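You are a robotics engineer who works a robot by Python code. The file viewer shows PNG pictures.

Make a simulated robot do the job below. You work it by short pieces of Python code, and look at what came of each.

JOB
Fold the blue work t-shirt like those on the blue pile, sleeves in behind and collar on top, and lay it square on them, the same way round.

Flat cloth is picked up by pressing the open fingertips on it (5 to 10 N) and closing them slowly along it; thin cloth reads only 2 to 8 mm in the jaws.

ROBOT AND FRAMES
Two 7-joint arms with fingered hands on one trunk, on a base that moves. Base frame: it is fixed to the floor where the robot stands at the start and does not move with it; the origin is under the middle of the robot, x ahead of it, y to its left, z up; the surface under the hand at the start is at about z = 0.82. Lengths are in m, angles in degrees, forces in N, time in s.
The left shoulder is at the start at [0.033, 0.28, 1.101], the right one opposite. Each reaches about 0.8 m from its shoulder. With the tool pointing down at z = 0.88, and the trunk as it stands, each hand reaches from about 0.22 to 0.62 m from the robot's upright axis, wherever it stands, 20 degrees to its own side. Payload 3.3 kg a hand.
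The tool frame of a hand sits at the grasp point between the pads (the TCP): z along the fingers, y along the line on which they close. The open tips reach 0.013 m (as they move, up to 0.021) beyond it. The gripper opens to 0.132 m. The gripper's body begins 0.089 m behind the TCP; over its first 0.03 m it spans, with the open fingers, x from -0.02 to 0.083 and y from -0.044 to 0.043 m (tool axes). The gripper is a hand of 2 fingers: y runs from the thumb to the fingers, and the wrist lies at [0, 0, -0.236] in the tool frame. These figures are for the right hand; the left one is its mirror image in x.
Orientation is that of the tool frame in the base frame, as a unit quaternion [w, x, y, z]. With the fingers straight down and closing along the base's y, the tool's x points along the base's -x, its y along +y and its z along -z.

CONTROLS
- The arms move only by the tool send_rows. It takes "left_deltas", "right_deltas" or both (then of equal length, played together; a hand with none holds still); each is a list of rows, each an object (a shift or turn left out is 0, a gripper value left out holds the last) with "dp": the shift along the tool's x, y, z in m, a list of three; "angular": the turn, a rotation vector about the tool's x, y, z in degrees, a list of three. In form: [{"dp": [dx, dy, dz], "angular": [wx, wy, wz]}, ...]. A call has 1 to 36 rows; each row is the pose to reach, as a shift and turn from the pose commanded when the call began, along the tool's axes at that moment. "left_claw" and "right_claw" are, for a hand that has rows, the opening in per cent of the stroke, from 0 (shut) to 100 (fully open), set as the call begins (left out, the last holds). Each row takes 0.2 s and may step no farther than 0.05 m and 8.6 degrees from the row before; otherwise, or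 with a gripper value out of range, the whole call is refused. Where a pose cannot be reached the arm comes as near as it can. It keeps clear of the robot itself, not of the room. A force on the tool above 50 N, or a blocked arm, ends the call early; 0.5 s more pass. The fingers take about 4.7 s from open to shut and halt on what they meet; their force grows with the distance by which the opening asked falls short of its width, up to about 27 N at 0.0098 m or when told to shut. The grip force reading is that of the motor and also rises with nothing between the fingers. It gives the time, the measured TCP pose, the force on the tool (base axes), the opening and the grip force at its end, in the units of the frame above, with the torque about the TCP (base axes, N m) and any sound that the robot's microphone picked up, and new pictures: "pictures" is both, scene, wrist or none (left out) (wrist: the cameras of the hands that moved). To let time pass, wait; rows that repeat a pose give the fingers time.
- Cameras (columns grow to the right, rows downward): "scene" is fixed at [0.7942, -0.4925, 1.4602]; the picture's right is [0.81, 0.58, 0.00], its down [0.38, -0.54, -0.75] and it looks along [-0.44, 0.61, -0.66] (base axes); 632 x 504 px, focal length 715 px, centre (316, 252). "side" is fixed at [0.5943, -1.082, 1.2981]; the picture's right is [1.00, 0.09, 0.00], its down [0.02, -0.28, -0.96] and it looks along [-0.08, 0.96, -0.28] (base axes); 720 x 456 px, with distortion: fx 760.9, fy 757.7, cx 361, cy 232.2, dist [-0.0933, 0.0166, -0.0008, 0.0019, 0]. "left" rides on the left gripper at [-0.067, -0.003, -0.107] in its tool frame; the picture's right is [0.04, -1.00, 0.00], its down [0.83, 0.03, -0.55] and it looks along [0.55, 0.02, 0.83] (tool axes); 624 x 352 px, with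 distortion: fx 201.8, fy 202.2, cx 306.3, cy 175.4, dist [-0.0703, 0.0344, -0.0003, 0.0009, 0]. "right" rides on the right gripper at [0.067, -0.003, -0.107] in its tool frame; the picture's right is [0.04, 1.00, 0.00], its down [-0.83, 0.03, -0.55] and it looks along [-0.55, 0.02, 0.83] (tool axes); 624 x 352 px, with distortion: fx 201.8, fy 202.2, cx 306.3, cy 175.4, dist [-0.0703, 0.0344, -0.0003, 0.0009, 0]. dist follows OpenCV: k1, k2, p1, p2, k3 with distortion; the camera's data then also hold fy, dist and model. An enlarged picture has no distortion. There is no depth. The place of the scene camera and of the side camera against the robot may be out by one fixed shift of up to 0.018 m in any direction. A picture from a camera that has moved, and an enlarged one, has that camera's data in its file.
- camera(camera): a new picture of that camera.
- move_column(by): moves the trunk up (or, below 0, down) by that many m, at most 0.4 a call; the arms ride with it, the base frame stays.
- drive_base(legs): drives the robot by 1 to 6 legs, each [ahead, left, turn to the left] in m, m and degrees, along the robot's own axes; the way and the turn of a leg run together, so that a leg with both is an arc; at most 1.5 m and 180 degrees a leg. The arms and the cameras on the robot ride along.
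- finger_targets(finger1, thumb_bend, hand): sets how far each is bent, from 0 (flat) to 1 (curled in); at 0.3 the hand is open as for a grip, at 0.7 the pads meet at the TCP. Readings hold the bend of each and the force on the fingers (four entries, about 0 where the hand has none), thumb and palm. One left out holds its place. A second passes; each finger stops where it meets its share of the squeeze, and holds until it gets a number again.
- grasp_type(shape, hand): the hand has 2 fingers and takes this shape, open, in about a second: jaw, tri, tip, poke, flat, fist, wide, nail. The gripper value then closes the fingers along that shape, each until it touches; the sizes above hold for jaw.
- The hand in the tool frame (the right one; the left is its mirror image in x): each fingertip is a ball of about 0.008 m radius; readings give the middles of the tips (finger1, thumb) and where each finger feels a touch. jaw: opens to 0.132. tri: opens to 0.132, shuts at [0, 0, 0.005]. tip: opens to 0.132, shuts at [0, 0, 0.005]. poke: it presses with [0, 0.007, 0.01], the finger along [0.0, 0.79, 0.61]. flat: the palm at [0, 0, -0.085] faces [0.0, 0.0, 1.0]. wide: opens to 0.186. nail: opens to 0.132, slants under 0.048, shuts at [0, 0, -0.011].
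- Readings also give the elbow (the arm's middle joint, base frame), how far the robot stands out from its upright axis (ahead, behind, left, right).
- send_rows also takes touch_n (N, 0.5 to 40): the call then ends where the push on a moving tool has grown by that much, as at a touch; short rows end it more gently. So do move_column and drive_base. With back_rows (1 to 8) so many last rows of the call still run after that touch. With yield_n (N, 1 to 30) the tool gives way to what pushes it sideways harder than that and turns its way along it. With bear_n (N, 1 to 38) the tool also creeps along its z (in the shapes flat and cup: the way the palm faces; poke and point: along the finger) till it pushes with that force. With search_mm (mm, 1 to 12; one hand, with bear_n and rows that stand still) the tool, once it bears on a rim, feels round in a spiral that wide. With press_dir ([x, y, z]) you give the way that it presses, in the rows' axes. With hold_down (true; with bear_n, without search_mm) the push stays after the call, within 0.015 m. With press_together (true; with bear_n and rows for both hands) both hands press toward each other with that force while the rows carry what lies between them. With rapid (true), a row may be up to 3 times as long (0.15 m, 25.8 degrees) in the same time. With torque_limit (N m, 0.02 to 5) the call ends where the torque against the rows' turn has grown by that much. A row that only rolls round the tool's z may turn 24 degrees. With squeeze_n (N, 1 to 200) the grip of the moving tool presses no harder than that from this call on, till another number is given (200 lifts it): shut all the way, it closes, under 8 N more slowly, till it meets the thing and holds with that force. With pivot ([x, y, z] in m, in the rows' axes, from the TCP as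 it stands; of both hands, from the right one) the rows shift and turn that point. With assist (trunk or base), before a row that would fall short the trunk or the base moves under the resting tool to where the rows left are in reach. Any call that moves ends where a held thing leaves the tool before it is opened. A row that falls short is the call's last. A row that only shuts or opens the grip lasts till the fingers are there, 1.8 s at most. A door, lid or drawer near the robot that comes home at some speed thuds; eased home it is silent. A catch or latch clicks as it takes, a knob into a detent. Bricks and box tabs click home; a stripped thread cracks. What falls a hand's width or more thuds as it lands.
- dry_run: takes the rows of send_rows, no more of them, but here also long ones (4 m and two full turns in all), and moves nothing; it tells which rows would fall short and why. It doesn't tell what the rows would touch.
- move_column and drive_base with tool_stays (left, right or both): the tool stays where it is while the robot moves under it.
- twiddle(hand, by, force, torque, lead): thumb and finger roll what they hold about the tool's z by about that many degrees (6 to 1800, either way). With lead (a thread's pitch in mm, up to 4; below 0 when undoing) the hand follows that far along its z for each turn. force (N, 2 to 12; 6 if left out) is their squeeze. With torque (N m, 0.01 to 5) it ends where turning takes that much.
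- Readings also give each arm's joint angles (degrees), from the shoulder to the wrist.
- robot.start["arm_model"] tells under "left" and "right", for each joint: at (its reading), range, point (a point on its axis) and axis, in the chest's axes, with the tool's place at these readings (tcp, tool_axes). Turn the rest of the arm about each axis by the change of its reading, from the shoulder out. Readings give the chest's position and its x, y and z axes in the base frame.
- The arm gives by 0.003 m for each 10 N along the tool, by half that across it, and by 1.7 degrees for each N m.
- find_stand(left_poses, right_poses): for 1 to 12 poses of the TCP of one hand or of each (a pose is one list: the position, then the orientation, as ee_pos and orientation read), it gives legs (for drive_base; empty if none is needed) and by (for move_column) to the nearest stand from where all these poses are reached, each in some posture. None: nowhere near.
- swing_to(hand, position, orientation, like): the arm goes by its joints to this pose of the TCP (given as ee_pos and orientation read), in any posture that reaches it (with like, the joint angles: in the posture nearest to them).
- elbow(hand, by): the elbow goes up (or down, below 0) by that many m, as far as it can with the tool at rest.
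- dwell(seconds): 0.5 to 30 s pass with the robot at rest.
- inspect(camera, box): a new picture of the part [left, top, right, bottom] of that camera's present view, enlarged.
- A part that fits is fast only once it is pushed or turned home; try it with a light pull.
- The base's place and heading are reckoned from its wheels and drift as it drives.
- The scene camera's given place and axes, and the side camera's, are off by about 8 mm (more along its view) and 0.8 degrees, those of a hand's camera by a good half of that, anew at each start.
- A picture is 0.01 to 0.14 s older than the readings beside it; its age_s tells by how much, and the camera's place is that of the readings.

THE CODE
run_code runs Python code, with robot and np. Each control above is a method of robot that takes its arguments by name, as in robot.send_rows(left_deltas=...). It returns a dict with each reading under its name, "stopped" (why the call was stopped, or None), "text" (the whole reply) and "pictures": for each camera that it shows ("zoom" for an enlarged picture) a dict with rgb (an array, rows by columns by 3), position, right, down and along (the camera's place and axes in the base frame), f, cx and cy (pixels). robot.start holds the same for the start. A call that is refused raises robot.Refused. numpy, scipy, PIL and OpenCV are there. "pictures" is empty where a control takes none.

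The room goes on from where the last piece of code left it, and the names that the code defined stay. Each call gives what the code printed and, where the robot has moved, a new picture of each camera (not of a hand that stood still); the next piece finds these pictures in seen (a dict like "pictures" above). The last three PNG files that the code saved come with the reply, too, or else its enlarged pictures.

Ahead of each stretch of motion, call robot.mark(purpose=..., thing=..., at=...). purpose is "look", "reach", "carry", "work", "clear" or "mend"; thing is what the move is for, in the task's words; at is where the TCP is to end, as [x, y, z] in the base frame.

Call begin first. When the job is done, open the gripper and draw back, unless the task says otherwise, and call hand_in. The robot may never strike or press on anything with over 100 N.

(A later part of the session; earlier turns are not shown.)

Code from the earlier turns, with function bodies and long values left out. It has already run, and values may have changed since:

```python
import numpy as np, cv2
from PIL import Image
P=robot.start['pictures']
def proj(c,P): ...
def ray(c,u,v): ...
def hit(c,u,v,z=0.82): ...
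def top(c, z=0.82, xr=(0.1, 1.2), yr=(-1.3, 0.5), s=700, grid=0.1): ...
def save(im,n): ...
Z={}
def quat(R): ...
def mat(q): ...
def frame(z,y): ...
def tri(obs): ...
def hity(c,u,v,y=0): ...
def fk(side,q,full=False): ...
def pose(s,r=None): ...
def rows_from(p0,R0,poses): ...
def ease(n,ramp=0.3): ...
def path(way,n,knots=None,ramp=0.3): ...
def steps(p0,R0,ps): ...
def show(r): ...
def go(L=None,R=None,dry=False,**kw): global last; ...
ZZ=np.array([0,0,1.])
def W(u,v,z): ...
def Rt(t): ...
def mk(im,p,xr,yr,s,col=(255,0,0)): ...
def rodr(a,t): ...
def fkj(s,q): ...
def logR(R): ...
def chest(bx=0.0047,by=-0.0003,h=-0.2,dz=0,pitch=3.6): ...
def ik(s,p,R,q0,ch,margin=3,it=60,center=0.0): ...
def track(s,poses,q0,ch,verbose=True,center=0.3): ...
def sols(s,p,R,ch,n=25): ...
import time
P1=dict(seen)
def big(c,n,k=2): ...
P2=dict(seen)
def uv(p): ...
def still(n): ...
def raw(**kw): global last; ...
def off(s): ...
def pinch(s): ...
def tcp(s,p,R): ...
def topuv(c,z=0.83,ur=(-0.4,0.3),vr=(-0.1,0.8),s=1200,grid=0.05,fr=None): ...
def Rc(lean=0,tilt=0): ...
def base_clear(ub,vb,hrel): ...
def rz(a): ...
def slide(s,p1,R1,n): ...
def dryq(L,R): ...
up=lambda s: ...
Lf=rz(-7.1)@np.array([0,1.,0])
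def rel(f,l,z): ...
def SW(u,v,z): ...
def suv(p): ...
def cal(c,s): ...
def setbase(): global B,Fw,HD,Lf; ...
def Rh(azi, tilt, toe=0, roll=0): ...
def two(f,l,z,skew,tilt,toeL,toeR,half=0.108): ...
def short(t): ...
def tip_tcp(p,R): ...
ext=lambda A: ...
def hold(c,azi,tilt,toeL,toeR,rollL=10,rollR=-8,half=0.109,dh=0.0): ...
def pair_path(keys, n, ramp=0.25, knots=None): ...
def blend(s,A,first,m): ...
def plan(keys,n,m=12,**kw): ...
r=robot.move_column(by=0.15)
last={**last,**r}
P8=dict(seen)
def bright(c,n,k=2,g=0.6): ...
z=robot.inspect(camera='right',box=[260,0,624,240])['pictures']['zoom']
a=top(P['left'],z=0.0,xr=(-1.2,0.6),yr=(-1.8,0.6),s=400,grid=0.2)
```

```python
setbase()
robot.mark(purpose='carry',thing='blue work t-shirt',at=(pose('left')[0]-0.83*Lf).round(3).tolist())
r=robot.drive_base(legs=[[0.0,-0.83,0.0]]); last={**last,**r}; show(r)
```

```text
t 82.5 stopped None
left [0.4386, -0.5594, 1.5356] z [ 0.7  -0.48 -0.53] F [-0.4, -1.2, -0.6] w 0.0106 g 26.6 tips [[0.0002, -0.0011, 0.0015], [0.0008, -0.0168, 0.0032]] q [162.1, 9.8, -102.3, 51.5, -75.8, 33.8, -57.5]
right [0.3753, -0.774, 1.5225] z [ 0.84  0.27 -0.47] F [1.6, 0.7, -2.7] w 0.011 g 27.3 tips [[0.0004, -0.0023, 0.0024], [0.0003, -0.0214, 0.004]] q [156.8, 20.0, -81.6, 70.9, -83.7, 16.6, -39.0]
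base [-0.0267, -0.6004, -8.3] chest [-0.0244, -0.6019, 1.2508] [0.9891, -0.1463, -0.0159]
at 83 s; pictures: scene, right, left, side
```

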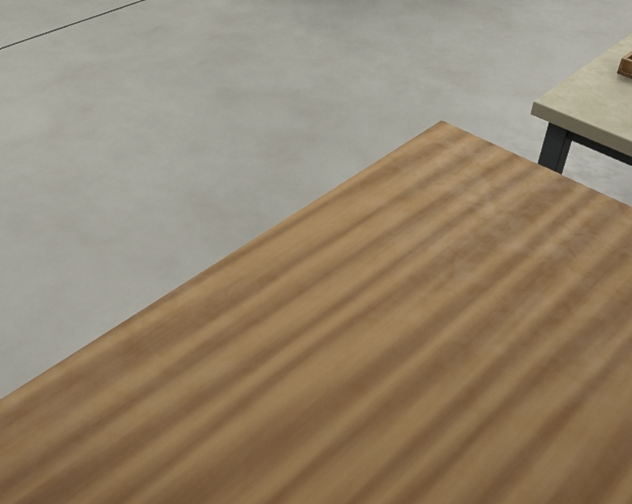

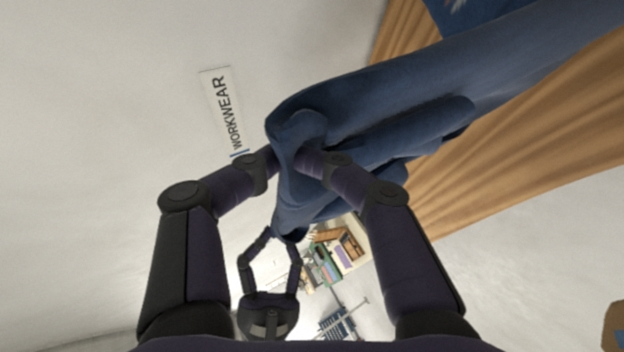

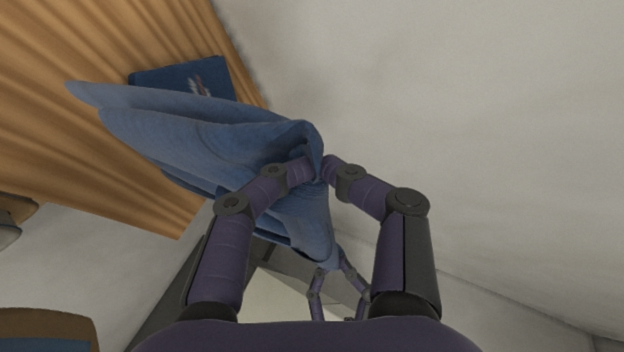

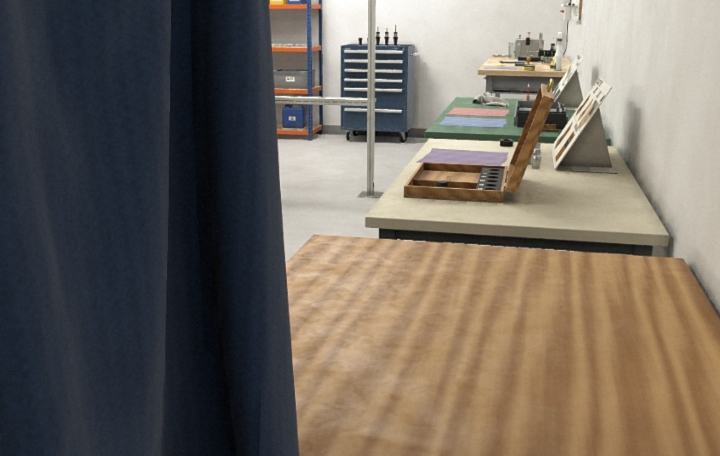

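```python
P9=dict(seen)
z=robot.inspect(camera='left',box=[110,40,270,130])['pictures']['zoom']; bright(z,'a.png');Z['l9']=cal(z,'left')
kw=dict(xr=(0.0,1.05),yr=(-1.25,-0.35),s=750,grid=0.05)
def g(im): return (255*(im/255.)**0.7).astype(np.uint8)
save(g(np.hstack([top(cal(P9['left'],'left'),z=0.82,**kw),top(cal(P9['right'],'right'),z=0.82,**kw)])),'t1.png')
save(g(np.hstack([top(cal(P9['left'],'left'),z=0.868,**kw),top(cal(P9['right'],'right'),z=0.868,**kw)])),'t2.png')
cl=cal(P9['left'],'left');cr=cal(P9['right'],'right')
print('front edge',[hit(cl,*a).round(3) for a in [(179,239),(100,218),(50,204)]],[hit(cr,*a).round(3) for a in [(432,241),(520,203),(620,165)]])
```

```text
front edge [array([ 0.166, -1.088,  0.82 ]), array([ 0.189, -0.796,  0.82 ]), array([ 0.204, -0.69 ,  0.82 ])] [array([0.33 , 0.085, 0.82 ]), array([ 0.263, -0.352,  0.82 ]), array([ 0.238, -0.543,  0.82 ])]
at 85 s; pictures: a.png, t1.png, t2.png
```

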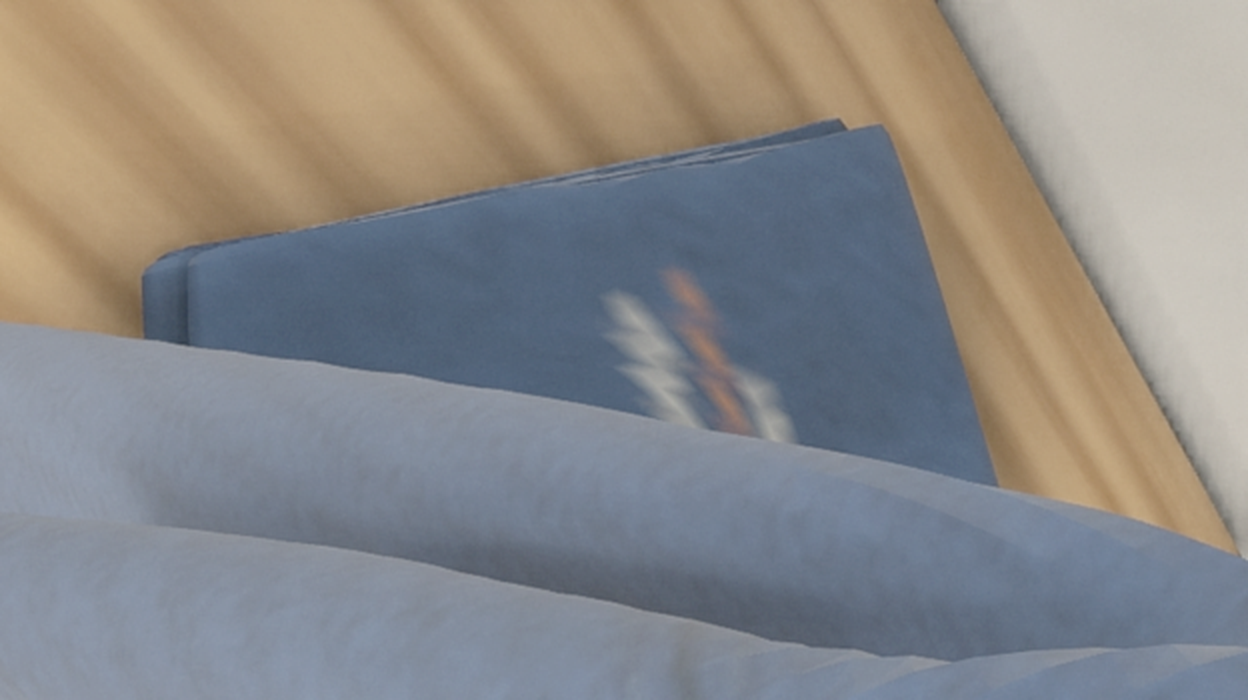

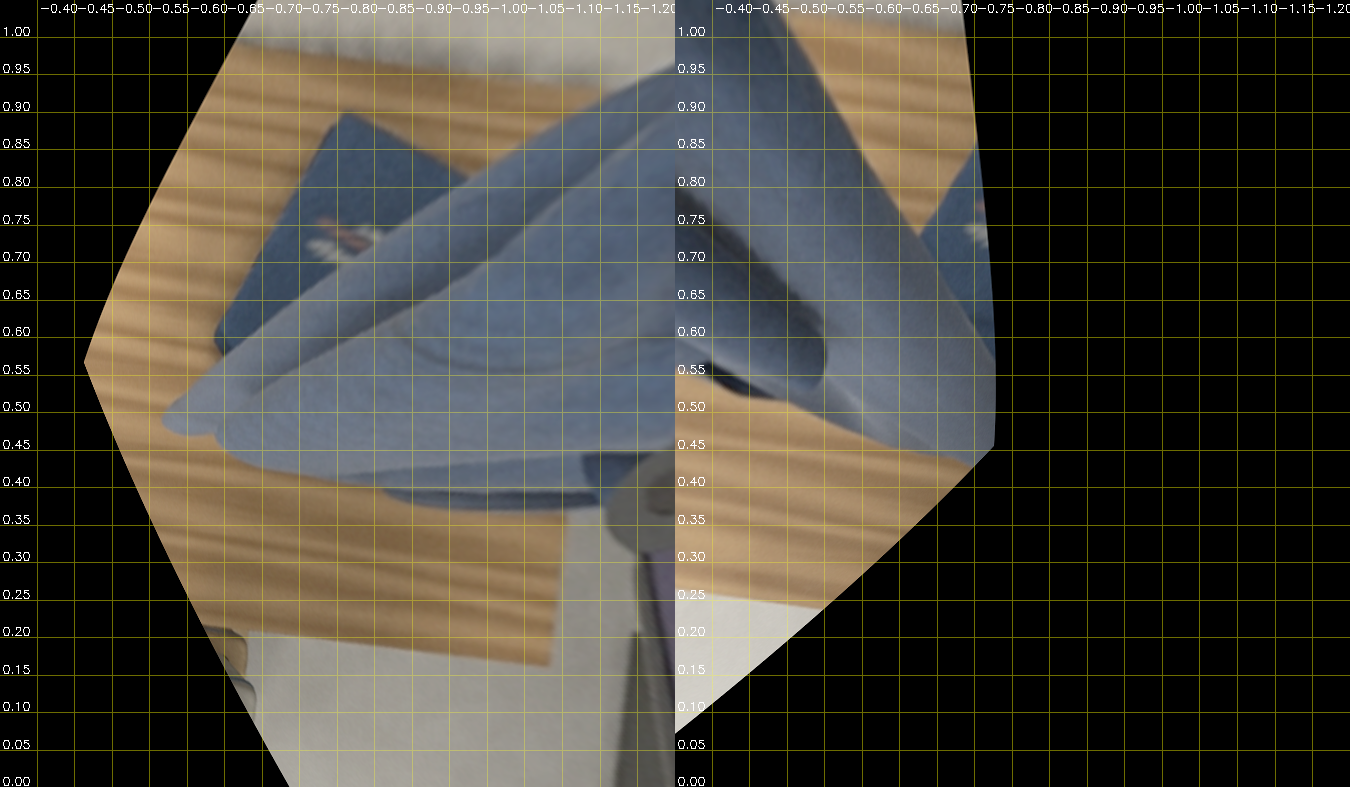

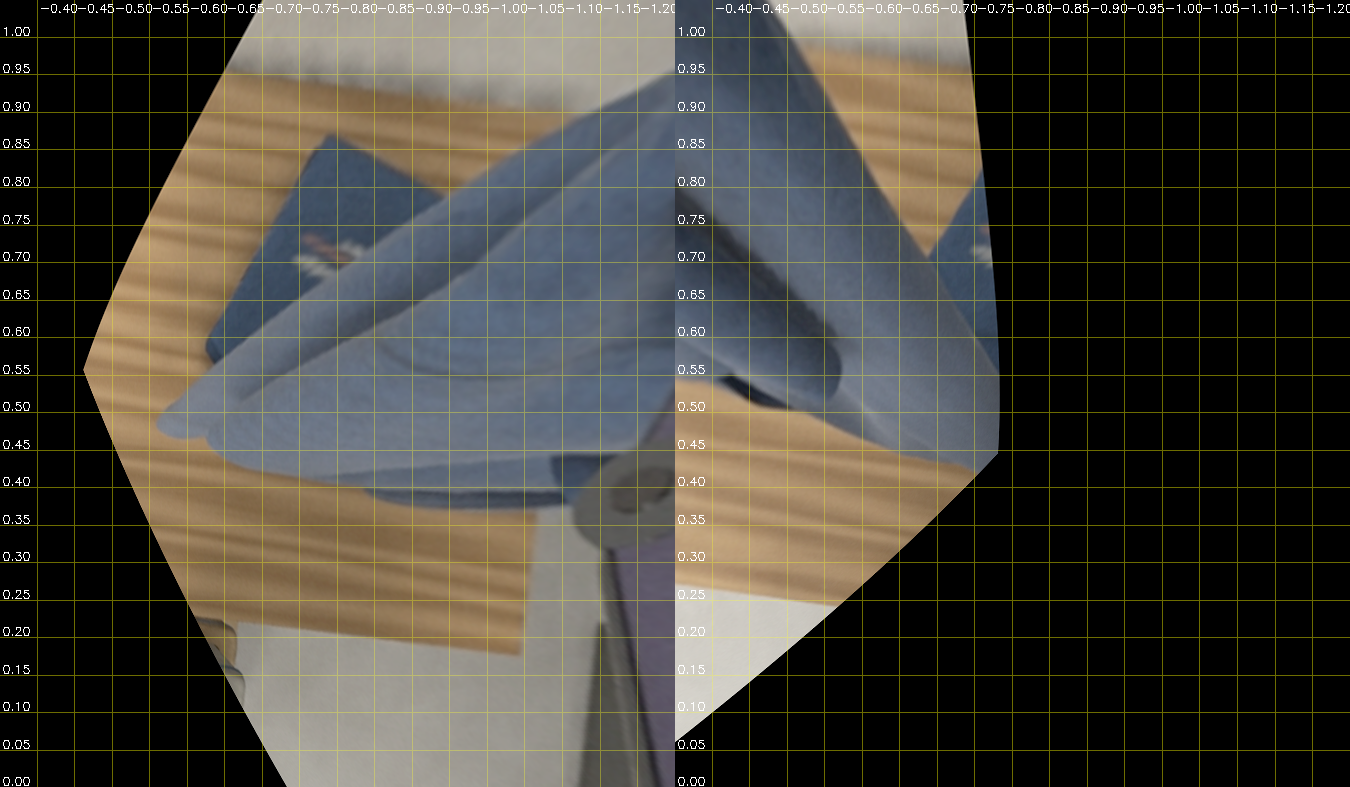

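```python
setbase()
def relkeys(frev):
    sk=-8;d=rz(HD+sk)@np.array([1.,0,0]);prev=rel(frev,0,0)
    def K(s,z,tilt,tl,tr,rl=10,rr=-8): return [*(prev+(s-0.325)*d+z*ZZ),HD+sk,tilt,tl,tr,rl,rr,0.109,0.003]
    return [K(-0.01,1.50,58,15,-30),K(0.15,1.36,68,15,-30),K(0.325,1.165,92,15,-31),K(0.21,1.03,55,10,-24),K(0.10,0.91,15,2,-12),K(0.088,0.895,5,0,-10)]
for frev in (0.75,0.765,0.775):
    H=[hold(np.array(k[:3]),*k[3:]) for k in relkeys(frev)]
    print(frev,robot.dry_run(left_deltas=rows_from(*pose('left'),[h[0] for h in H]),right_deltas=rows_from(*pose('right'),[h[1] for h in H]))['text'][:700])
```

```text
0.75 every row is in reach
left fingertips at the last pose, as now bent (base frame): [[0.512, -0.533, 0.898], [0.526, -0.54, 0.898]]
right fingertips at the last pose, as now bent (base frame): [[0.449, -0.745, 0.893], [0.467, -0.747, 0.894]]
0.765 every row is in reach
left fingertips at the last pose, as now bent (base frame): [[0.527, -0.535, 0.898], [0.541, -0.542, 0.898]]
right fingertips at the last pose, as now bent (base frame): [[0.464, -0.747, 0.892], [0.482, -0.749, 0.894]]
0.775 left hand would fall short: row 3 (row 3: the arm is stretched; short by 0.004 m and 0.0 degrees; another posture of the arm reaches the last pose; with assist the robot looks for a place from which the rows are in reach)
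left fingertips at the last pose, as now bent (base frame): [[0.537, -0.537, 0.898], [0.551, -0.544, 0.898]]
right fingertips at the last pose, as now bent (base frame): [[0.474, -0.748, 0.893], [0.492, -0.751, 0.894]]
at 85 s; pictures: scene, side
```

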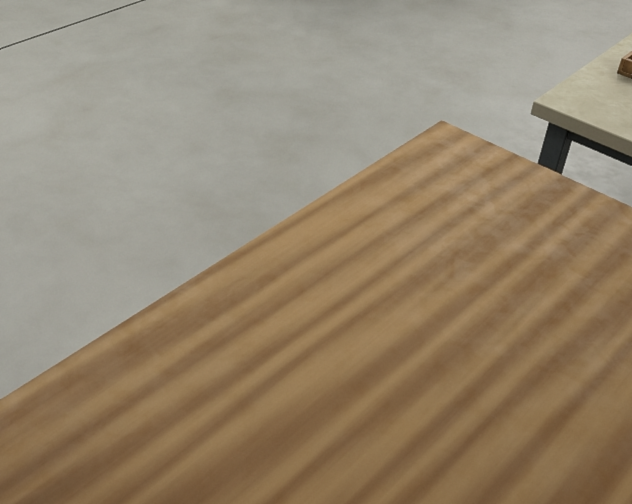

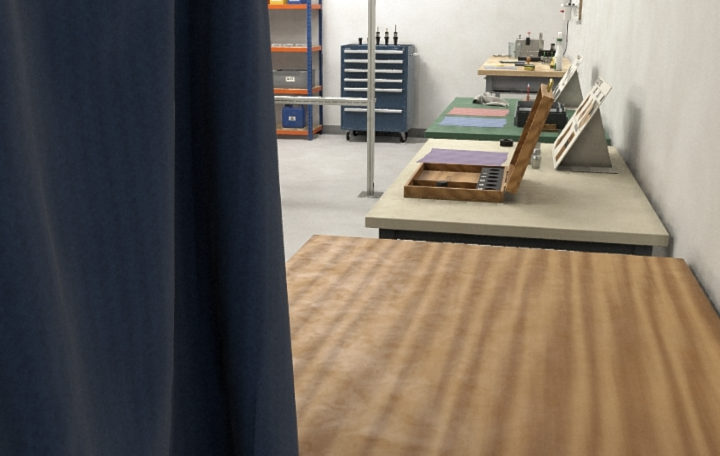

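```python
robot.mark(purpose='carry',thing='blue work t-shirt',at=[0.54,-0.69,1.535])
r=robot.drive_base(legs=[[0.095,0.003,-12.7]]); last={**last,**r}; show(r);print(r['text'][:300])
```

```text
t 86.7 stopped None
left [0.5292, -0.6845, 1.5357] z [ 0.58 -0.62 -0.53] F [-0.7, -0.9, -0.6] w 0.0106 g 27.4 tips [[0.0002, -0.0011, 0.0015], [0.0008, -0.0168, 0.0032]] q [162.1, 9.6, -102.2, 51.5, -75.8, 33.8, -57.4]
right [0.4207, -0.8798, 1.5226] z [ 0.88  0.08 -0.47] F [1.8, 0.7, -2.9] w 0.011 g 27.1 tips [[0.0004, -0.0023, 0.0024], [0.0003, -0.0214, 0.004]] q [156.8, 20.1, -81.5, 71.0, -83.8, 16.6, -39.0]
base [0.0626, -0.6246, -21.0] chest [0.0688, -0.6241, 1.2508] [0.9331, -0.3593, -0.0159]
t: 86.7
left_ee_pos: [0.5292, -0.6845, 1.5357]
left_orientation: [0.181, -0.319, 0.813, -0.452]
left_force: [-0.7, -0.9, -0.6]
left_wrist_torque: [0.03, 0.02, 0.01]
left_width: 0.0106
left_grasp_force: 27.4
left_shape: jaw
left_bend: [0.74, 0.63]
left_finger forces: [0.1, 0.1, 0.0, 0.0, 0.0, 0.0]
le
at 87 s; pictures: scene, right, left, side
```

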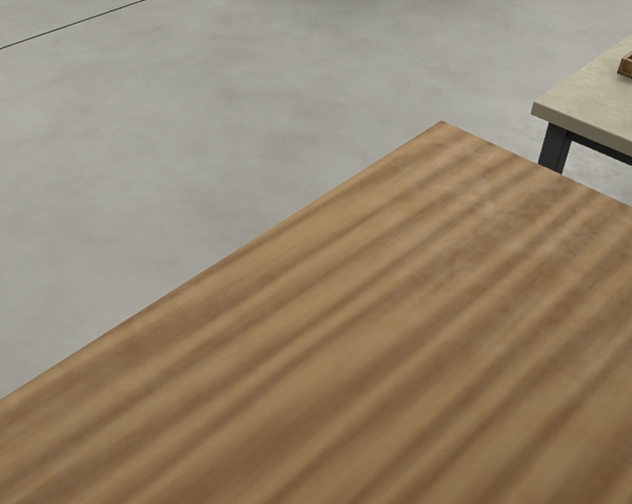

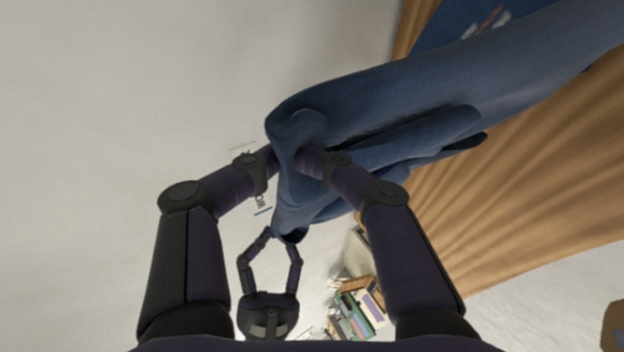

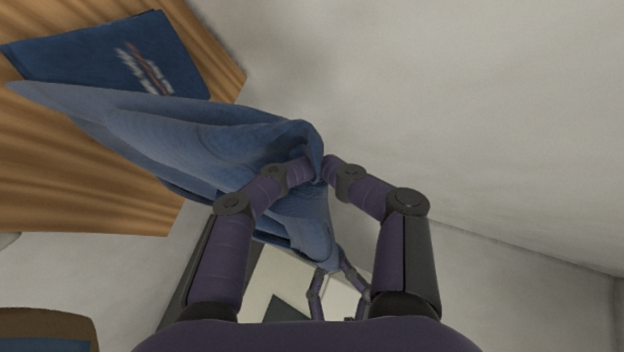

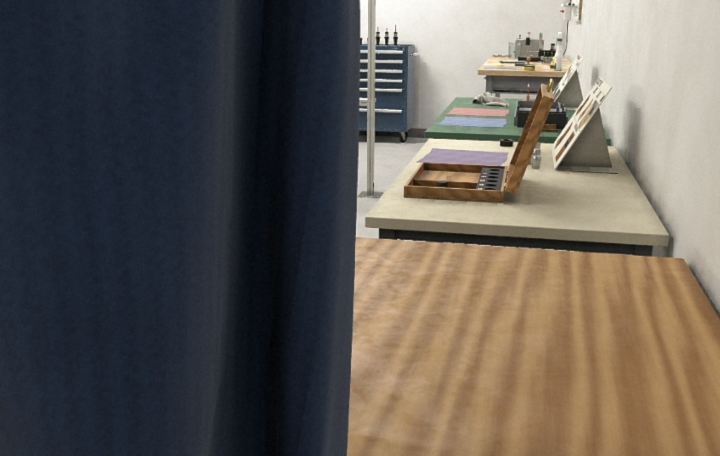

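```python
time.sleep(2)
def snap():
    return {s:cal(robot.camera(camera=s)['pictures'][s],s) for s in ('left','right')}
C=snap();P10=C
PD=rz(-29)@np.array([1.,0,0]);PW=rz(-29)@np.array([0,1.,0]);PO=np.array([0.497,-0.732,0])
def puv(p): d=np.asarray(p)-PO; return np.round([d@PD,d@PW,p[2]],4)
def ptop(C,z,n,ur=(-0.15,0.45),vr=(-0.25,0.25),s=1200):
    kw=dict(ur=ur,vr=vr,s=s,fr=(PO,PD,PW),grid=0.05)
    save(np.hstack([topuv(C['left'],z,**kw),topuv(C['right'],z,**kw)]),n)
ptop(C,0.868,'t1.png')
z=robot.inspect(camera='left',box=[0,0,260,146])['pictures']['zoom']; bright(z,'a.png');Z['l10']=cal(z,'left')
z=robot.inspect(camera='right',box=[370,0,624,143])['pictures']['zoom']; bright(z,'b.png');Z['r10']=cal(z,'right')
print(puv(pinch('left')),puv(pinch('right')))
```

```text
[0.0113 0.0546 1.5421] [ 0.0131 -0.1636  1.5313]
at 91 s; pictures: t1.png, a.png, b.png
```

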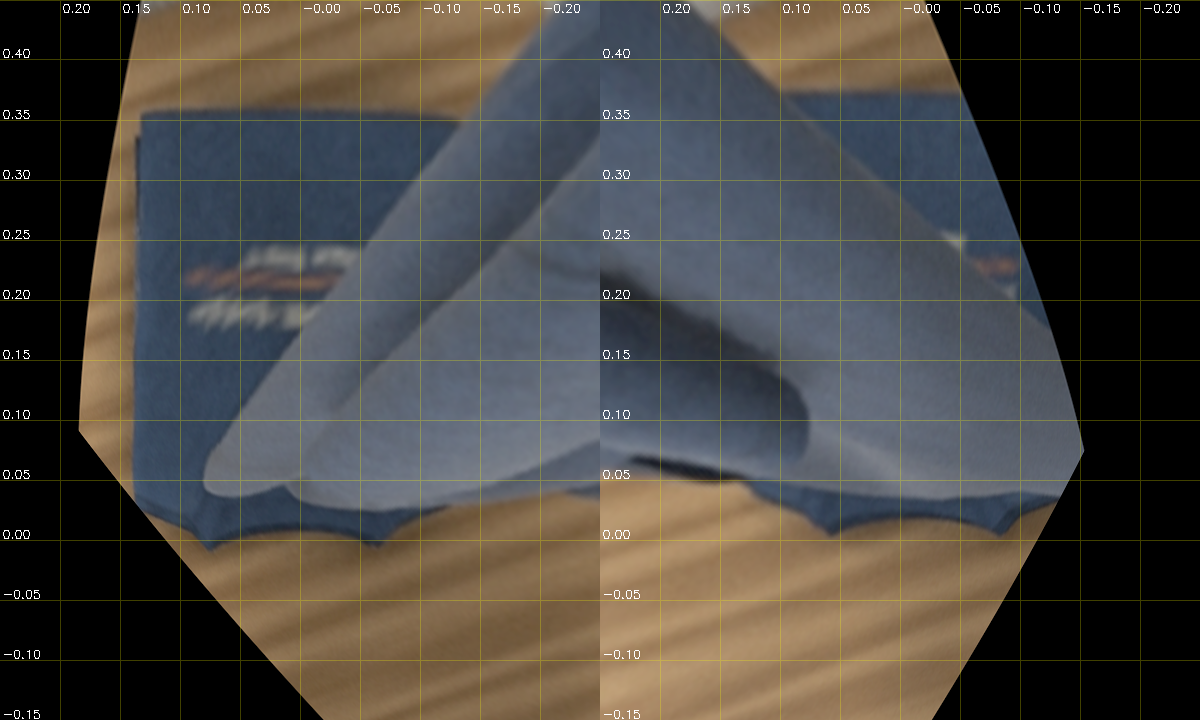

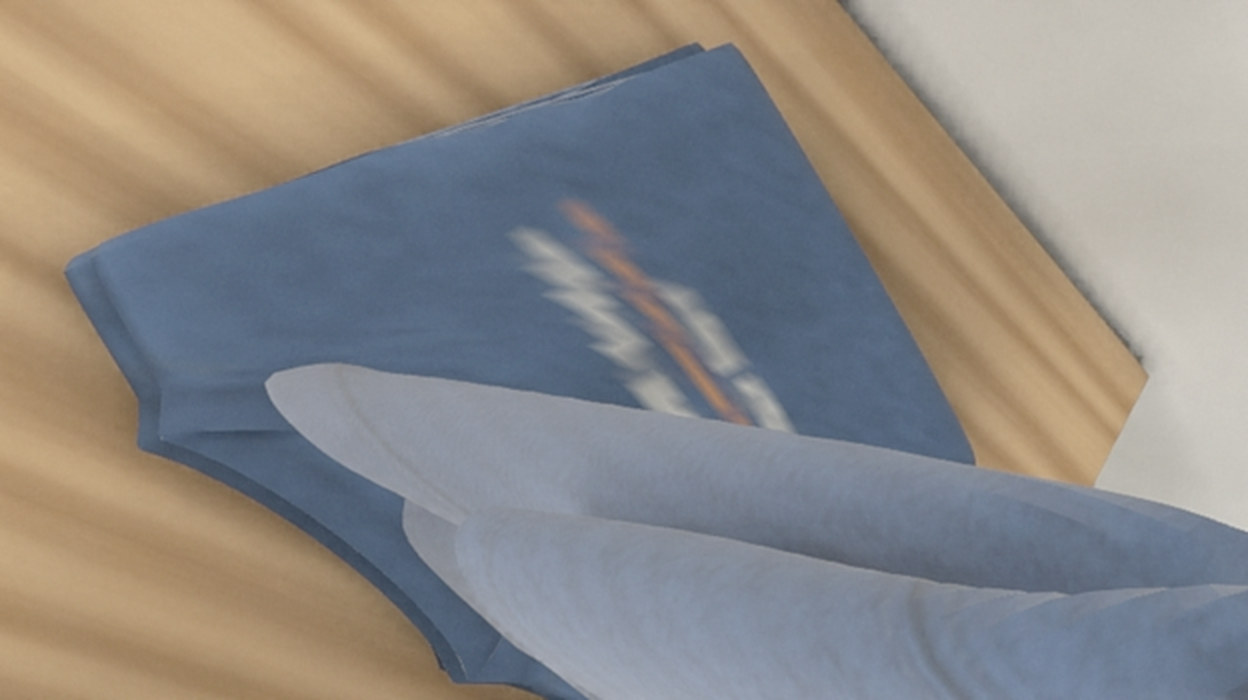

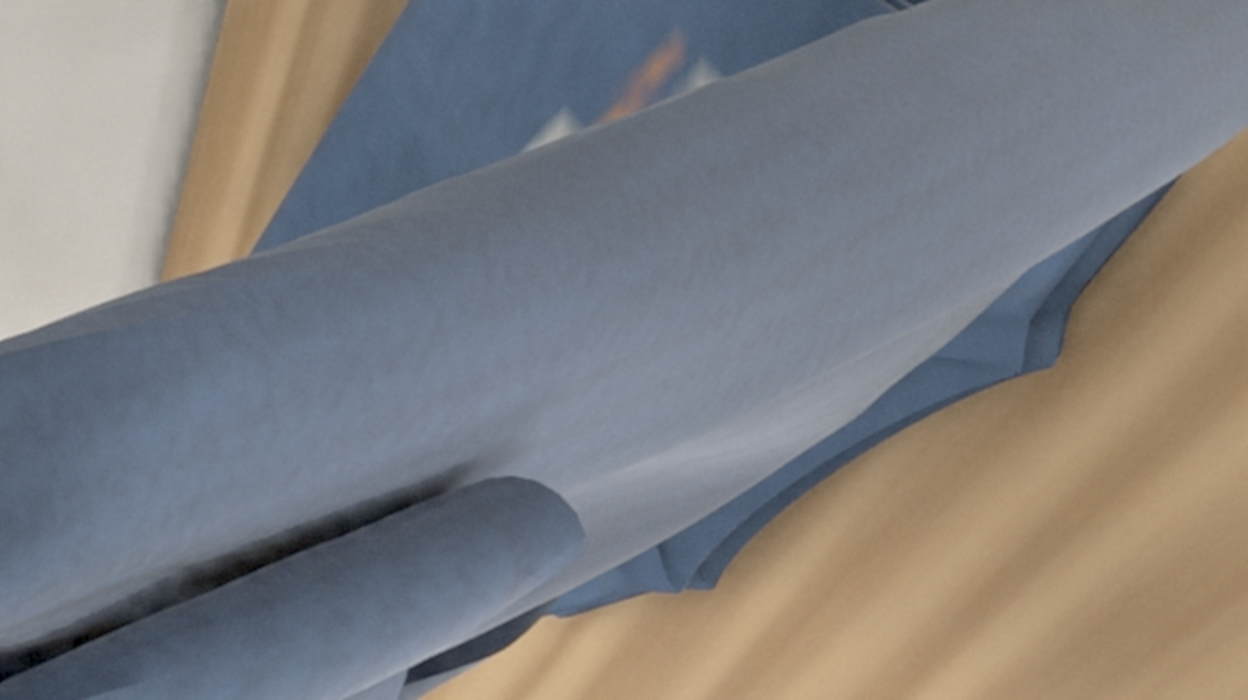

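```python
for a,b in [((160,440),(672,592)),((462,678),(1025,372))]:
    p,e=tri([(Z['l10'],a[0]/2,a[1]/2),(Z['r10'],b[0]/2,b[1]/2)]);print(puv(p),np.round(e,4))
PO=PO+0.006*PD-0.003*PW
def PK(s,w,z,tilt,tl,tr,rl=10,rr=-8,half=0.109,dh=0.004,azi=-29): return [*(PO+s*PD+w*PW+z*ZZ),azi,tilt,tl,tr,rl,rr,half,dh]
cc=puv((pinch('left')+pinch('right'))/2);print(cc)
keysA=[PK(*cc,57,15,-30,dh=0.005),PK(-0.04,0,1.507,58,15,-30)]
keysB=[PK(-0.04,0,1.507,58,15,-30),PK(-0.016,0,1.478,58,15,-30),PK(0.125,0,1.358,64,15,-30)]
L,R=plan(keysA,13,8,ramp=0.5);L2,R2=pair_path(keysB,18,ramp=0.35)
L+=L2;R+=R2
print(steps(*pose('left'),L),steps(*pose('right'),R))
t=dryq(L,R);print(t)
if 'every' in t:
    robot.mark(purpose='work',thing='blue work t-shirt',at=L[-1][0].round(3).tolist())
    r=go(L,R)
    C=snap();ptop(C,0.872,'t1.png')
```

```text
[0.0051 0.0737 0.8635] [0.0064 0.0064]
[ 0.0032 -0.0726  0.8513] [0.0038 0.0038]
[ 0.0062 -0.0515  1.5367]
(np.float64(0.018530181545321038), np.float64(0.7673980371947212)) (np.float64(0.018566223374139518), np.float64(0.7673980371947237))
every row is in reach
t 98.4 stopped None
left [0.6594, -0.6983, 1.3549] z [ 0.63 -0.65 -0.42] F [-0.7, -0.6, -0.6] w 0.0106 g 26.6 tips [[0.0002, -0.0011, 0.0015], [0.0008, -0.0168, 0.0032]] q [134.3, 32.4, -99.5, 91.2, -51.7, -4.1, -49.8]
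right [0.5505, -0.8922, 1.3444] z [ 0.92  0.06 -0.38] F [1.6, 0.7, -3.0] w 0.011 g 27.0 tips [[0.0004, -0.0023, 0.0024], [0.0003, -0.0214, 0.004]] q [133.5, 26.2, -95.6, 99.8, -55.3, -14.5, -29.2]
base [0.0626, -0.6245, -21.0] chest [0.0704, -0.6239, 1.251] [0.9331, -0.3593, -0.0171]
at 99 s; pictures: scene, right, left, side, t1.png
```

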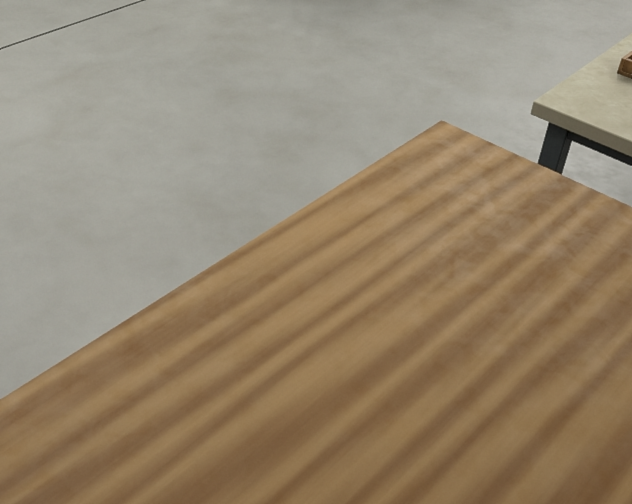

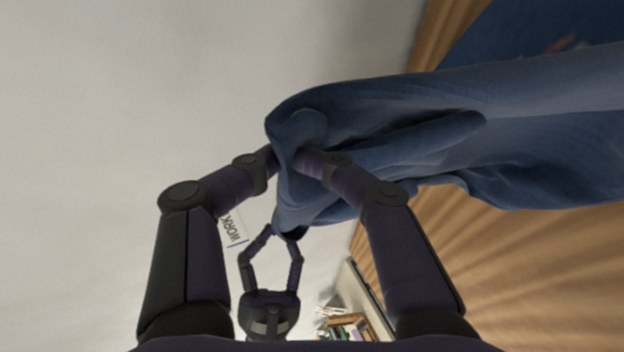

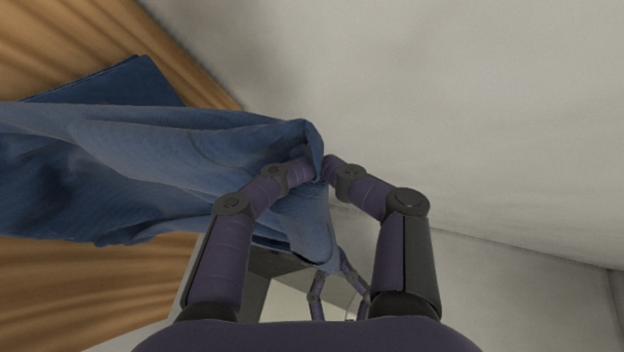

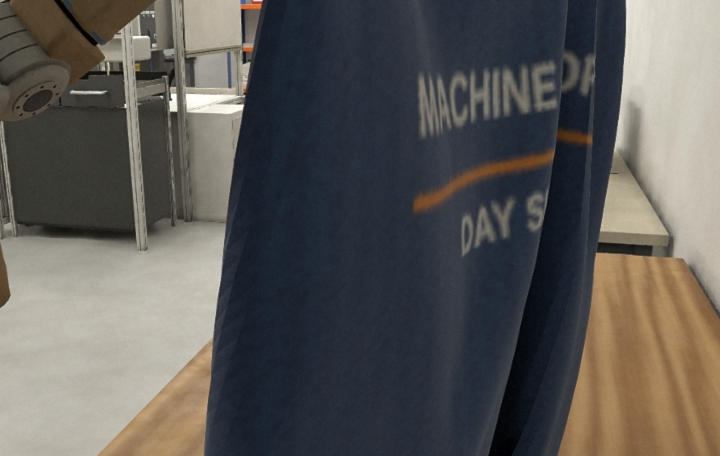

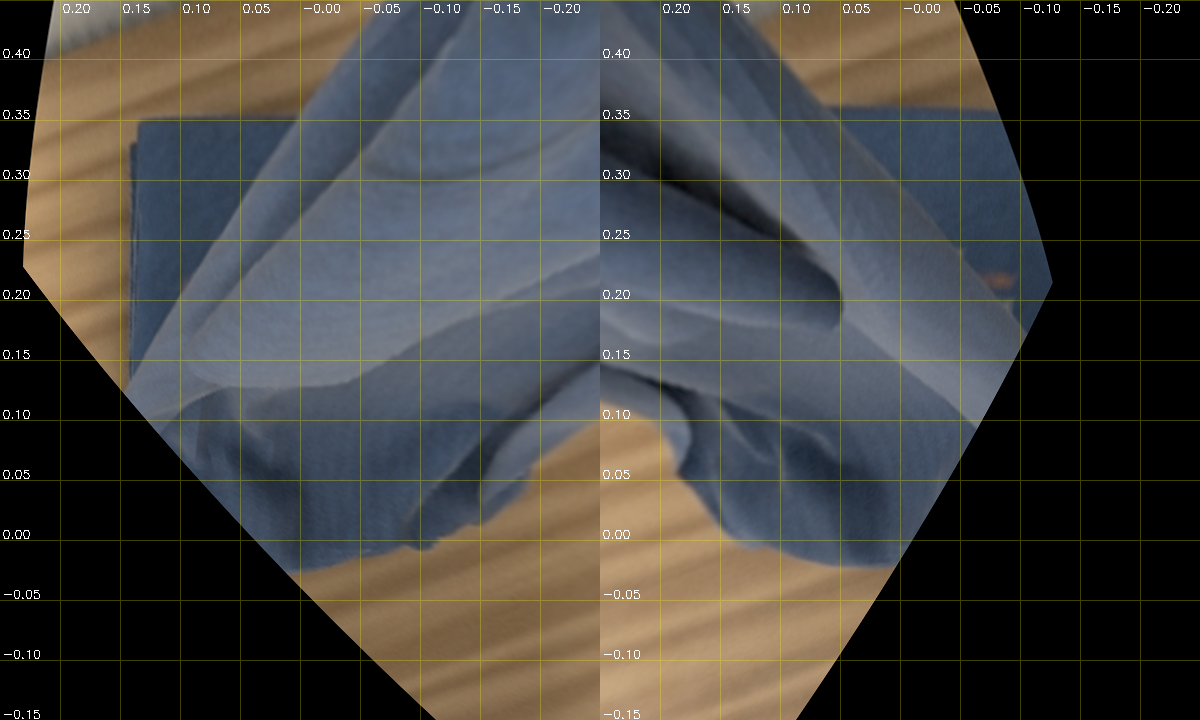

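```python
P11=C
z=robot.inspect(camera='left',box=[0,85,300,260])['pictures']['zoom']; bright(z,'a.png',g=0.55);Z['l11']=cal(z,'left')
z=robot.inspect(camera='right',box=[340,40,624,225])['pictures']['zoom']; bright(z,'b.png',g=0.55);Z['r11']=cal(z,'right')
```

```text
at 103 s; pictures: a.png, b.png
```

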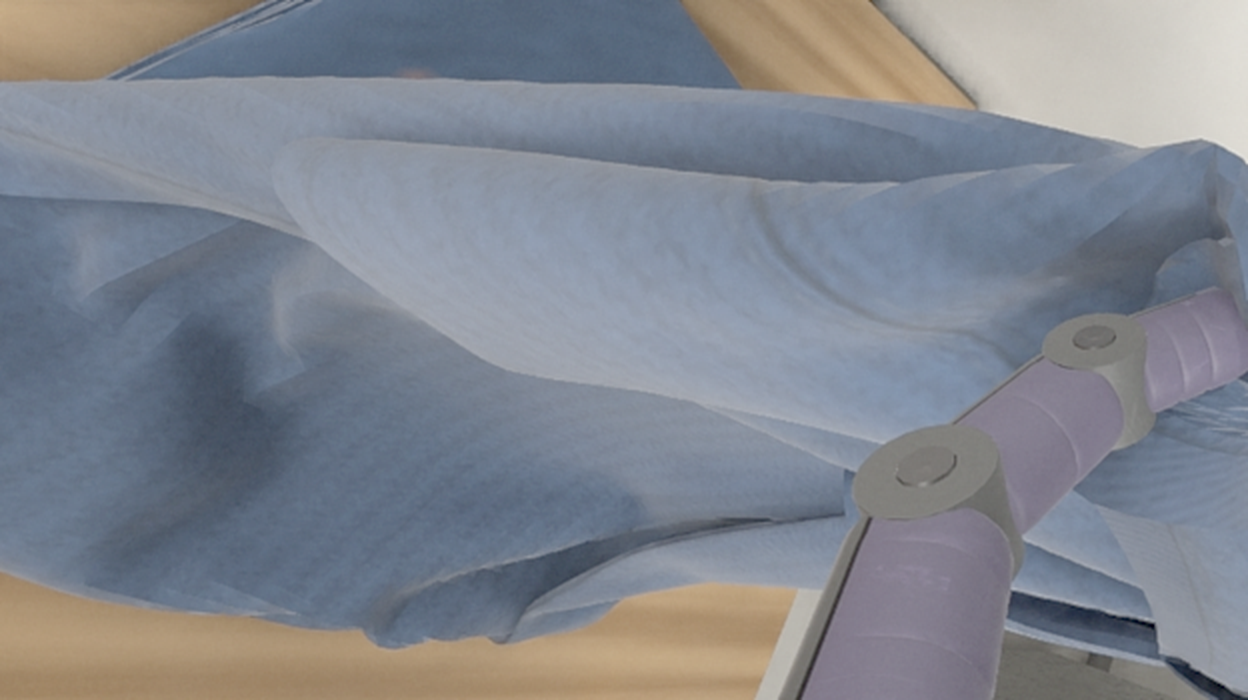

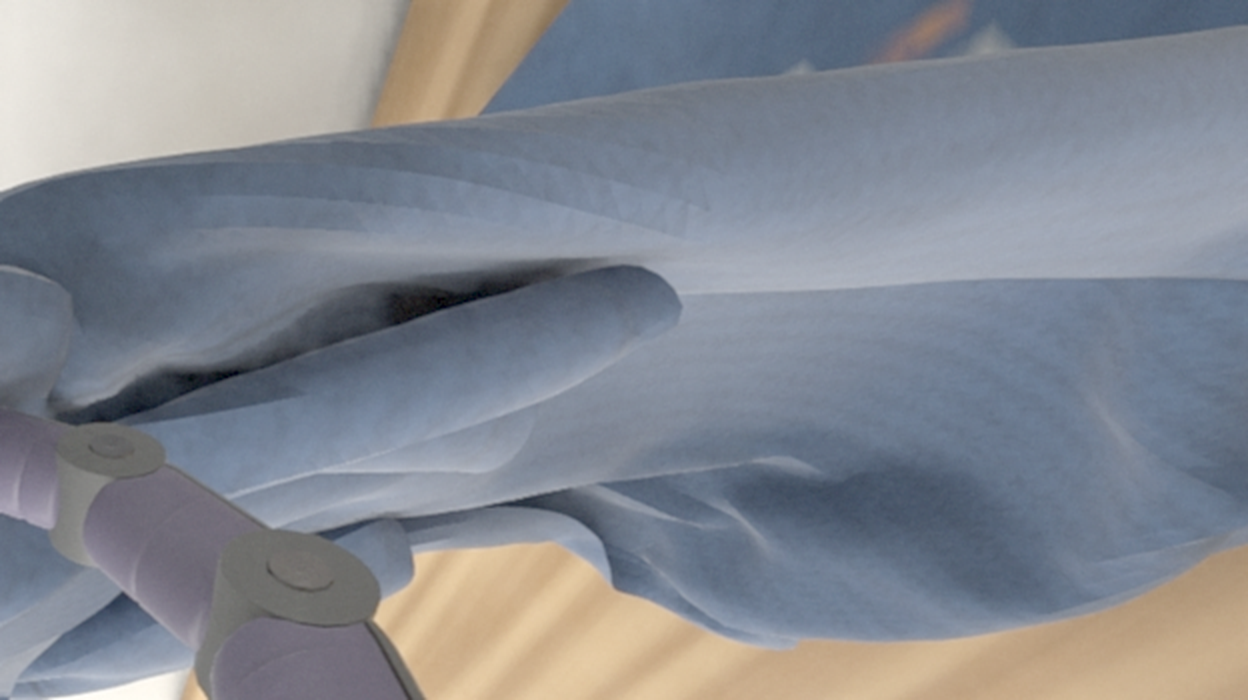

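```python
setbase()
def RK(f,l,z,azi,tilt,tl,tr,rl=12,rr=-8,half=0.108,dh=0.003): return [*rel(f,l,z),HD+azi,tilt,tl,tr,rl,rr,half,dh]
def trykeys(keys):
    H=[hold(np.array(k[:3]),*k[3:]) for k in keys]
    return short(dryq([h[0] for h in H],[h[1] for h in H]))
pre=[PK(-0.016,0,1.478,58,15,-30),RK(0.44,0.0,1.53,-20,57,10,-30)]
for azi in (-65,-78):
  for l in (-0.08,-0.16):
    for tilt,tl,tr in ((40,-15,-25),(50,-25,-35),(50,-35,-50)):
        print(azi,l,tilt,tl,tr,trykeys(pre+[RK(0.45,l/2,1.49,(azi-20)/2,52,tl/2,tr),RK(0.46,l,1.44,azi,tilt,tl,tr),RK(0.46,l/2,1.2,azi,tilt/2,(tl-19)/2,(tr-10)/2),RK(0.455,0.03,1.0,-78,3,-19,-10)]))
```

```text
-65 -0.08 40 -15 -25 [('left', '4, 5, 6', 'joint 3 at its', '0.042'), ('right', '3, 4, 5', 'joint 1, 5 at ', '0.041')]
-65 -0.08 50 -25 -35 [('right', '3, 4, 5, 6', 'joint 1, 5 at ', '0.036')]
-65 -0.08 50 -35 -50 [('right', '4, 5, 6', 'joint 1, 5 at ', '0.038')]
-65 -0.16 40 -15 -25 [('left', '4, 5, 6', 'the arm would ', '0.11'), ('right', '3, 4, 5, 6', 'joint 1, 5 at ', '0.062')]
-65 -0.16 50 -25 -35 [('left', '4, 5, 6', 'the arm would ', '0.095'), ('right', '3, 4, 5, 6', 'joint 1, 5 at ', '0.054')]
-65 -0.16 50 -35 -50 [('left', '4, 5, 6', 'the arm would ', '0.107'), ('right', '4, 5, 6', 'joint 1, 5 at ', '0.053')]
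-78 -0.08 40 -15 -25 [('left', '4, 5, 6', 'joint 3 at its', '0.065'), ('right', '3, 4, 5, 6', 'joint 1, 5 at ', '0.046')]
-78 -0.08 50 -25 -35 [('right', '3, 4, 5, 6', 'joint 1, 5 at ', '0.043')]
-78 -0.08 50 -35 -50 [('right', '3, 4, 5, 6', 'joint 1, 5 at ', '0.018')]
-78 -0.16 40 -15 -25 [('left', '4, 5, 6', 'the arm would ', '0.127'), ('right', '3, 4, 5', 'joint 1, 5 at ', '0.061')]
-78 -0.16 50 -25 -35 [('left', '4, 5, 6', 'the arm would ', '0.114'), ('right', '3, 4, 5, 6', 'joint 1, 5 at ', '0.057')]
-78 -0.16 50 -35 -50 [('left', '4, 5, 6', 'the arm would ', '0.105'), ('right', '3, 4, 5, 6', 'joint 1, 5 at ', '0.024')]
at 107 s; pictures: scene, side
```

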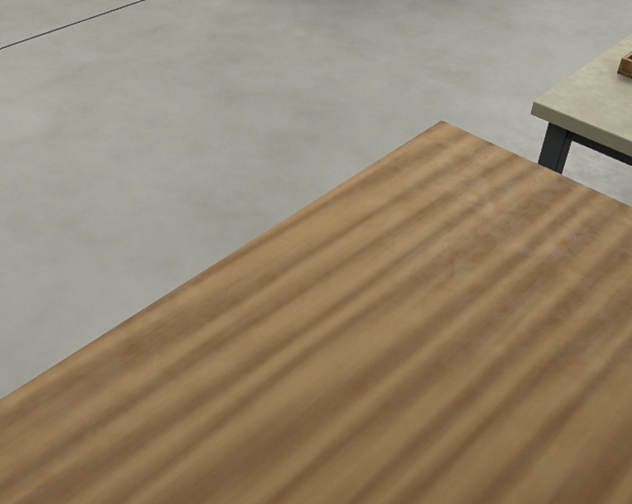

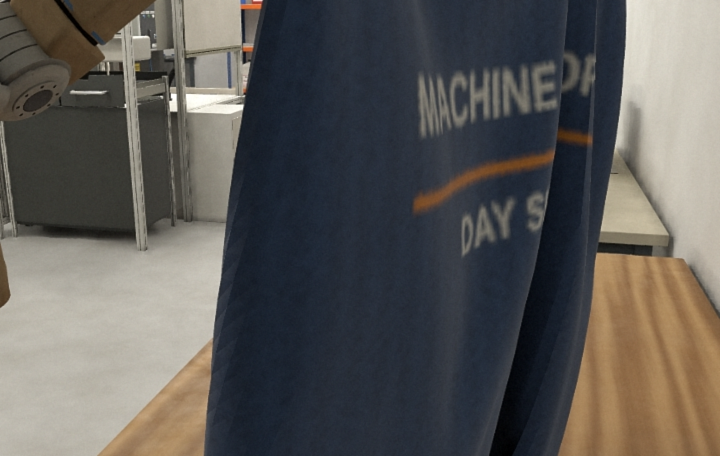

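```python
pre=[PK(-0.016,0,1.478,58,15,-30),RK(0.44,0.0,1.52,-8,57,15,-30),RK(0.44,0.0,1.29,-8,57,15,-30)]
for zt in (1.22,):
 for azi in (-70,-80):
  for l in (0.0,-0.05,-0.1):
    for tilt,tl,tr in ((15,-20,-15),(30,-22,-20),(42,-25,-25)):
        print(azi,l,tilt,tl,tr,trykeys(pre+[RK(0.44,l/2,1.26,(azi-8)/2,(tilt+57)/2,(tl+15)/2,(tr-30)/2),RK(0.445,l,zt,azi,tilt,tl,tr),RK(0.445,(l+0.04)/2,1.12,-78,tilt/2,(tl-19)/2,(tr-10)/2),RK(0.445,0.04,1.02,-78,3,-19,-10)]))
```

```text
-70 0.0 15 -20 -15 [('left', '6', 'the arm would ', '0.045'), ('right', '4, 5, 6, 7', 'the arm would ', '0.014')]
-70 0.0 30 -22 -20 [('right', '4, 5, 6, 7', 'the arm would ', '0.022')]
-70 0.0 42 -25 -25 [('right', '4, 5, 6, 7', 'the arm would ', '0.026')]
-70 -0.05 15 -20 -15 [('left', '5, 6, 7', 'the arm would ', '0.026'), ('right', '5, 6, 7', 'the arm would ', '0.053')]
-70 -0.05 30 -22 -20 [('right', '4, 5, 6, 7', 'the arm would ', '0.013')]
-70 -0.05 42 -25 -25 [('right', '4, 5, 6, 7', 'the arm would ', '0.019')]
-70 -0.1 15 -20 -15 [('left', '5, 6, 7', 'the arm would ', '0.052'), ('right', '7', 'the arm would ', '0.039')]
-70 -0.1 30 -22 -20 [('left', '6', 'the arm would ', '0.087'), ('right', '5, 6, 7', 'the arm would ', '0.046')]
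-70 -0.1 42 -25 -25 [('right', '4, 5, 6, 7', 'the arm would ', '0.013')]
-80 0.0 15 -20 -15 [('left', '5, 6', 'the arm would ', '0.006'), ('right', '4, 5, 6, 7', 'the arm would ', '0.027')]
-80 0.0 30 -22 -20 [('right', '4, 5, 6, 7', 'the arm would ', '0.033')]
-80 0.0 42 -25 -25 [('right', '4, 5, 6, 7', 'the arm would ', '0.036')]
-80 -0.05 15 -20 -15 [('left', '5, 6, 7', 'the arm would ', '0.031'), ('right', '4, 5, 6, 7', 'the arm would ', '0.017')]
-80 -0.05 30 -22 -20 [('right', '4, 5, 6, 7', 'the arm would ', '0.024')]
-80 -0.05 42 -25 -25 [('right', '4, 5, 6, 7', 'the arm would ', '0.029')]
-80 -0.1 15 -20 -15 [('left', '5, 6, 7', 'the arm would ', '0.06'), ('right', '4, 5, 6, 7', 'the arm would ', '0.004')]
-80 -0.1 30 -22 -20 [('left', '5, 6', 'the arm would ', '0.008'), ('right', '4, 5, 6, 7', 'the arm would ', '0.017')]
-80 -0.1 42 -25 -25 [('right', '4, 5, 6, 7', 'the arm would ', '0.025')]
at 111 s; pictures: scene, side
```

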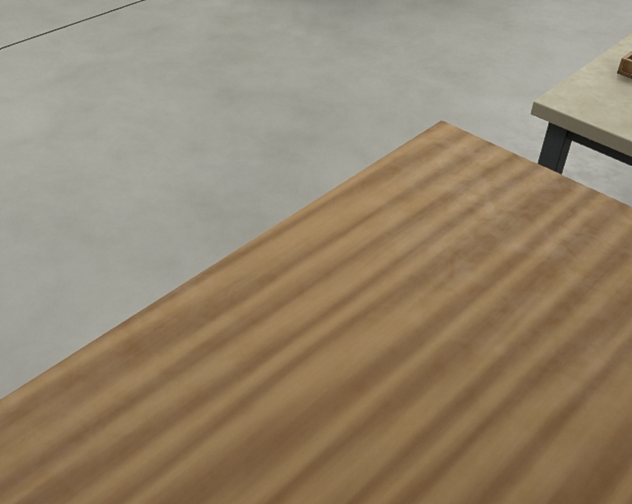

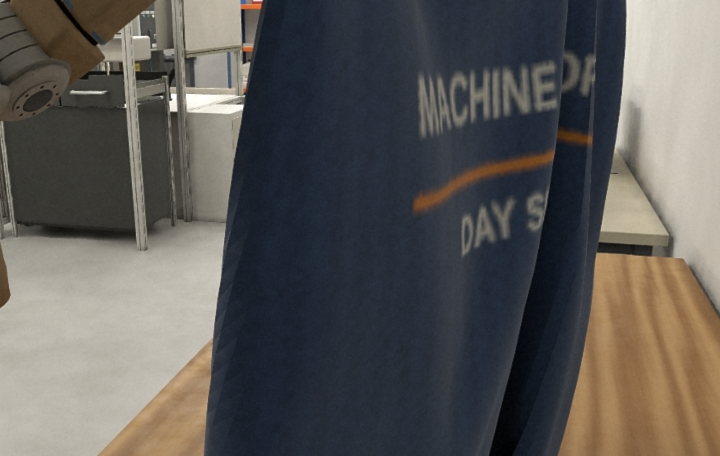

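```python
def H2(f,l,z,azi,oL,oR,half=0.107,dh=0.002):
    w=rz(HD+azi)@np.array([0,1.,0]);c=rel(f,l,z)
    return tcp('left',c+half*w+dh*ZZ,Rh(HD+oL[0],oL[1],0,oL[2])),tcp('right',c-half*w-dh*ZZ,Rh(HD+oR[0],oR[1],0,oR[2]))
def HK(k): return hold(np.array(k[:3]),*k[3:])
def tryH(H): return short(dryq([h[0] for h in H],[h[1] for h in H]))
def ptr(R):
    z=R[:,2];psi=np.degrees(np.arctan2(z[1],z[0]));t=np.degrees(np.arccos(-z[2]));D=Rh(psi,t).T@R
    return np.round([psi-HD,t,np.degrees(np.arctan2(D[1,0],D[0,0]))],0)
print(ptr(pose('left')[1]),ptr(pose('right')[1]))
pick=HK(RK(0.455,0.035,1.01,-78,3,-19,-10,17,-8));print(ptr(pick[0][1]),ptr(pick[1][1]))
pre=[HK(PK(-0.016,0,1.478,58,15,-30)),HK(RK(0.45,0.0,1.53,-8,60,15,-30))]
for l in (-0.04,-0.09):
  for oL,oR in (((-45,60,10),(5,66,15)),((-55,60,10),(-10,68,20)),((-35,62,20),(15,68,20))):
    H=pre+[H2(0.48,l,1.49,-62,oL,oR),H2(0.475,l+0.02,1.43,-68,(oL[0],oL[1]-4,oL[2]+5),(oR[0],oR[1]-5,oR[2]+5)),
           H2(0.46,0.03,1.20,-75,(-25,35,55),(5,30,55)),pick]
    print(l,oL,oR,tryH(H))
```

```text
[-25.  65.   3.] [25. 67.  6.]
[ 3. 19. 98.] [-5. 10. 65.]
-0.04 (-45, 60, 10) (5, 66, 15) [('right', '3, 6', 'joint 1, 5 at ', '0.006')]
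-0.04 (-55, 60, 10) (-10, 68, 20) [('left', '3', 'the arm is str', '0.004'), ('right', '3, 4, 5, 6', 'joint 1, 5 at ', '0.026')]
-0.04 (-35, 62, 20) (15, 68, 20) [('right', '6', 'the arm would ', '0.097')]
-0.09 (-45, 60, 10) (5, 66, 15) [('left', '3', 'the arm would ', '0.007'), ('right', '3, 6', 'joint 1, 5 at ', '0.007')]
-0.09 (-55, 60, 10) (-10, 68, 20) [('left', '3', 'the arm is str', '0.019'), ('right', '3, 4, 5, 6', 'joint 1, 5 at ', '0.027')]
-0.09 (-35, 62, 20) (15, 68, 20) [('right', '6', 'the arm would ', '0.094')]
at 115 s; pictures: scene, side
```

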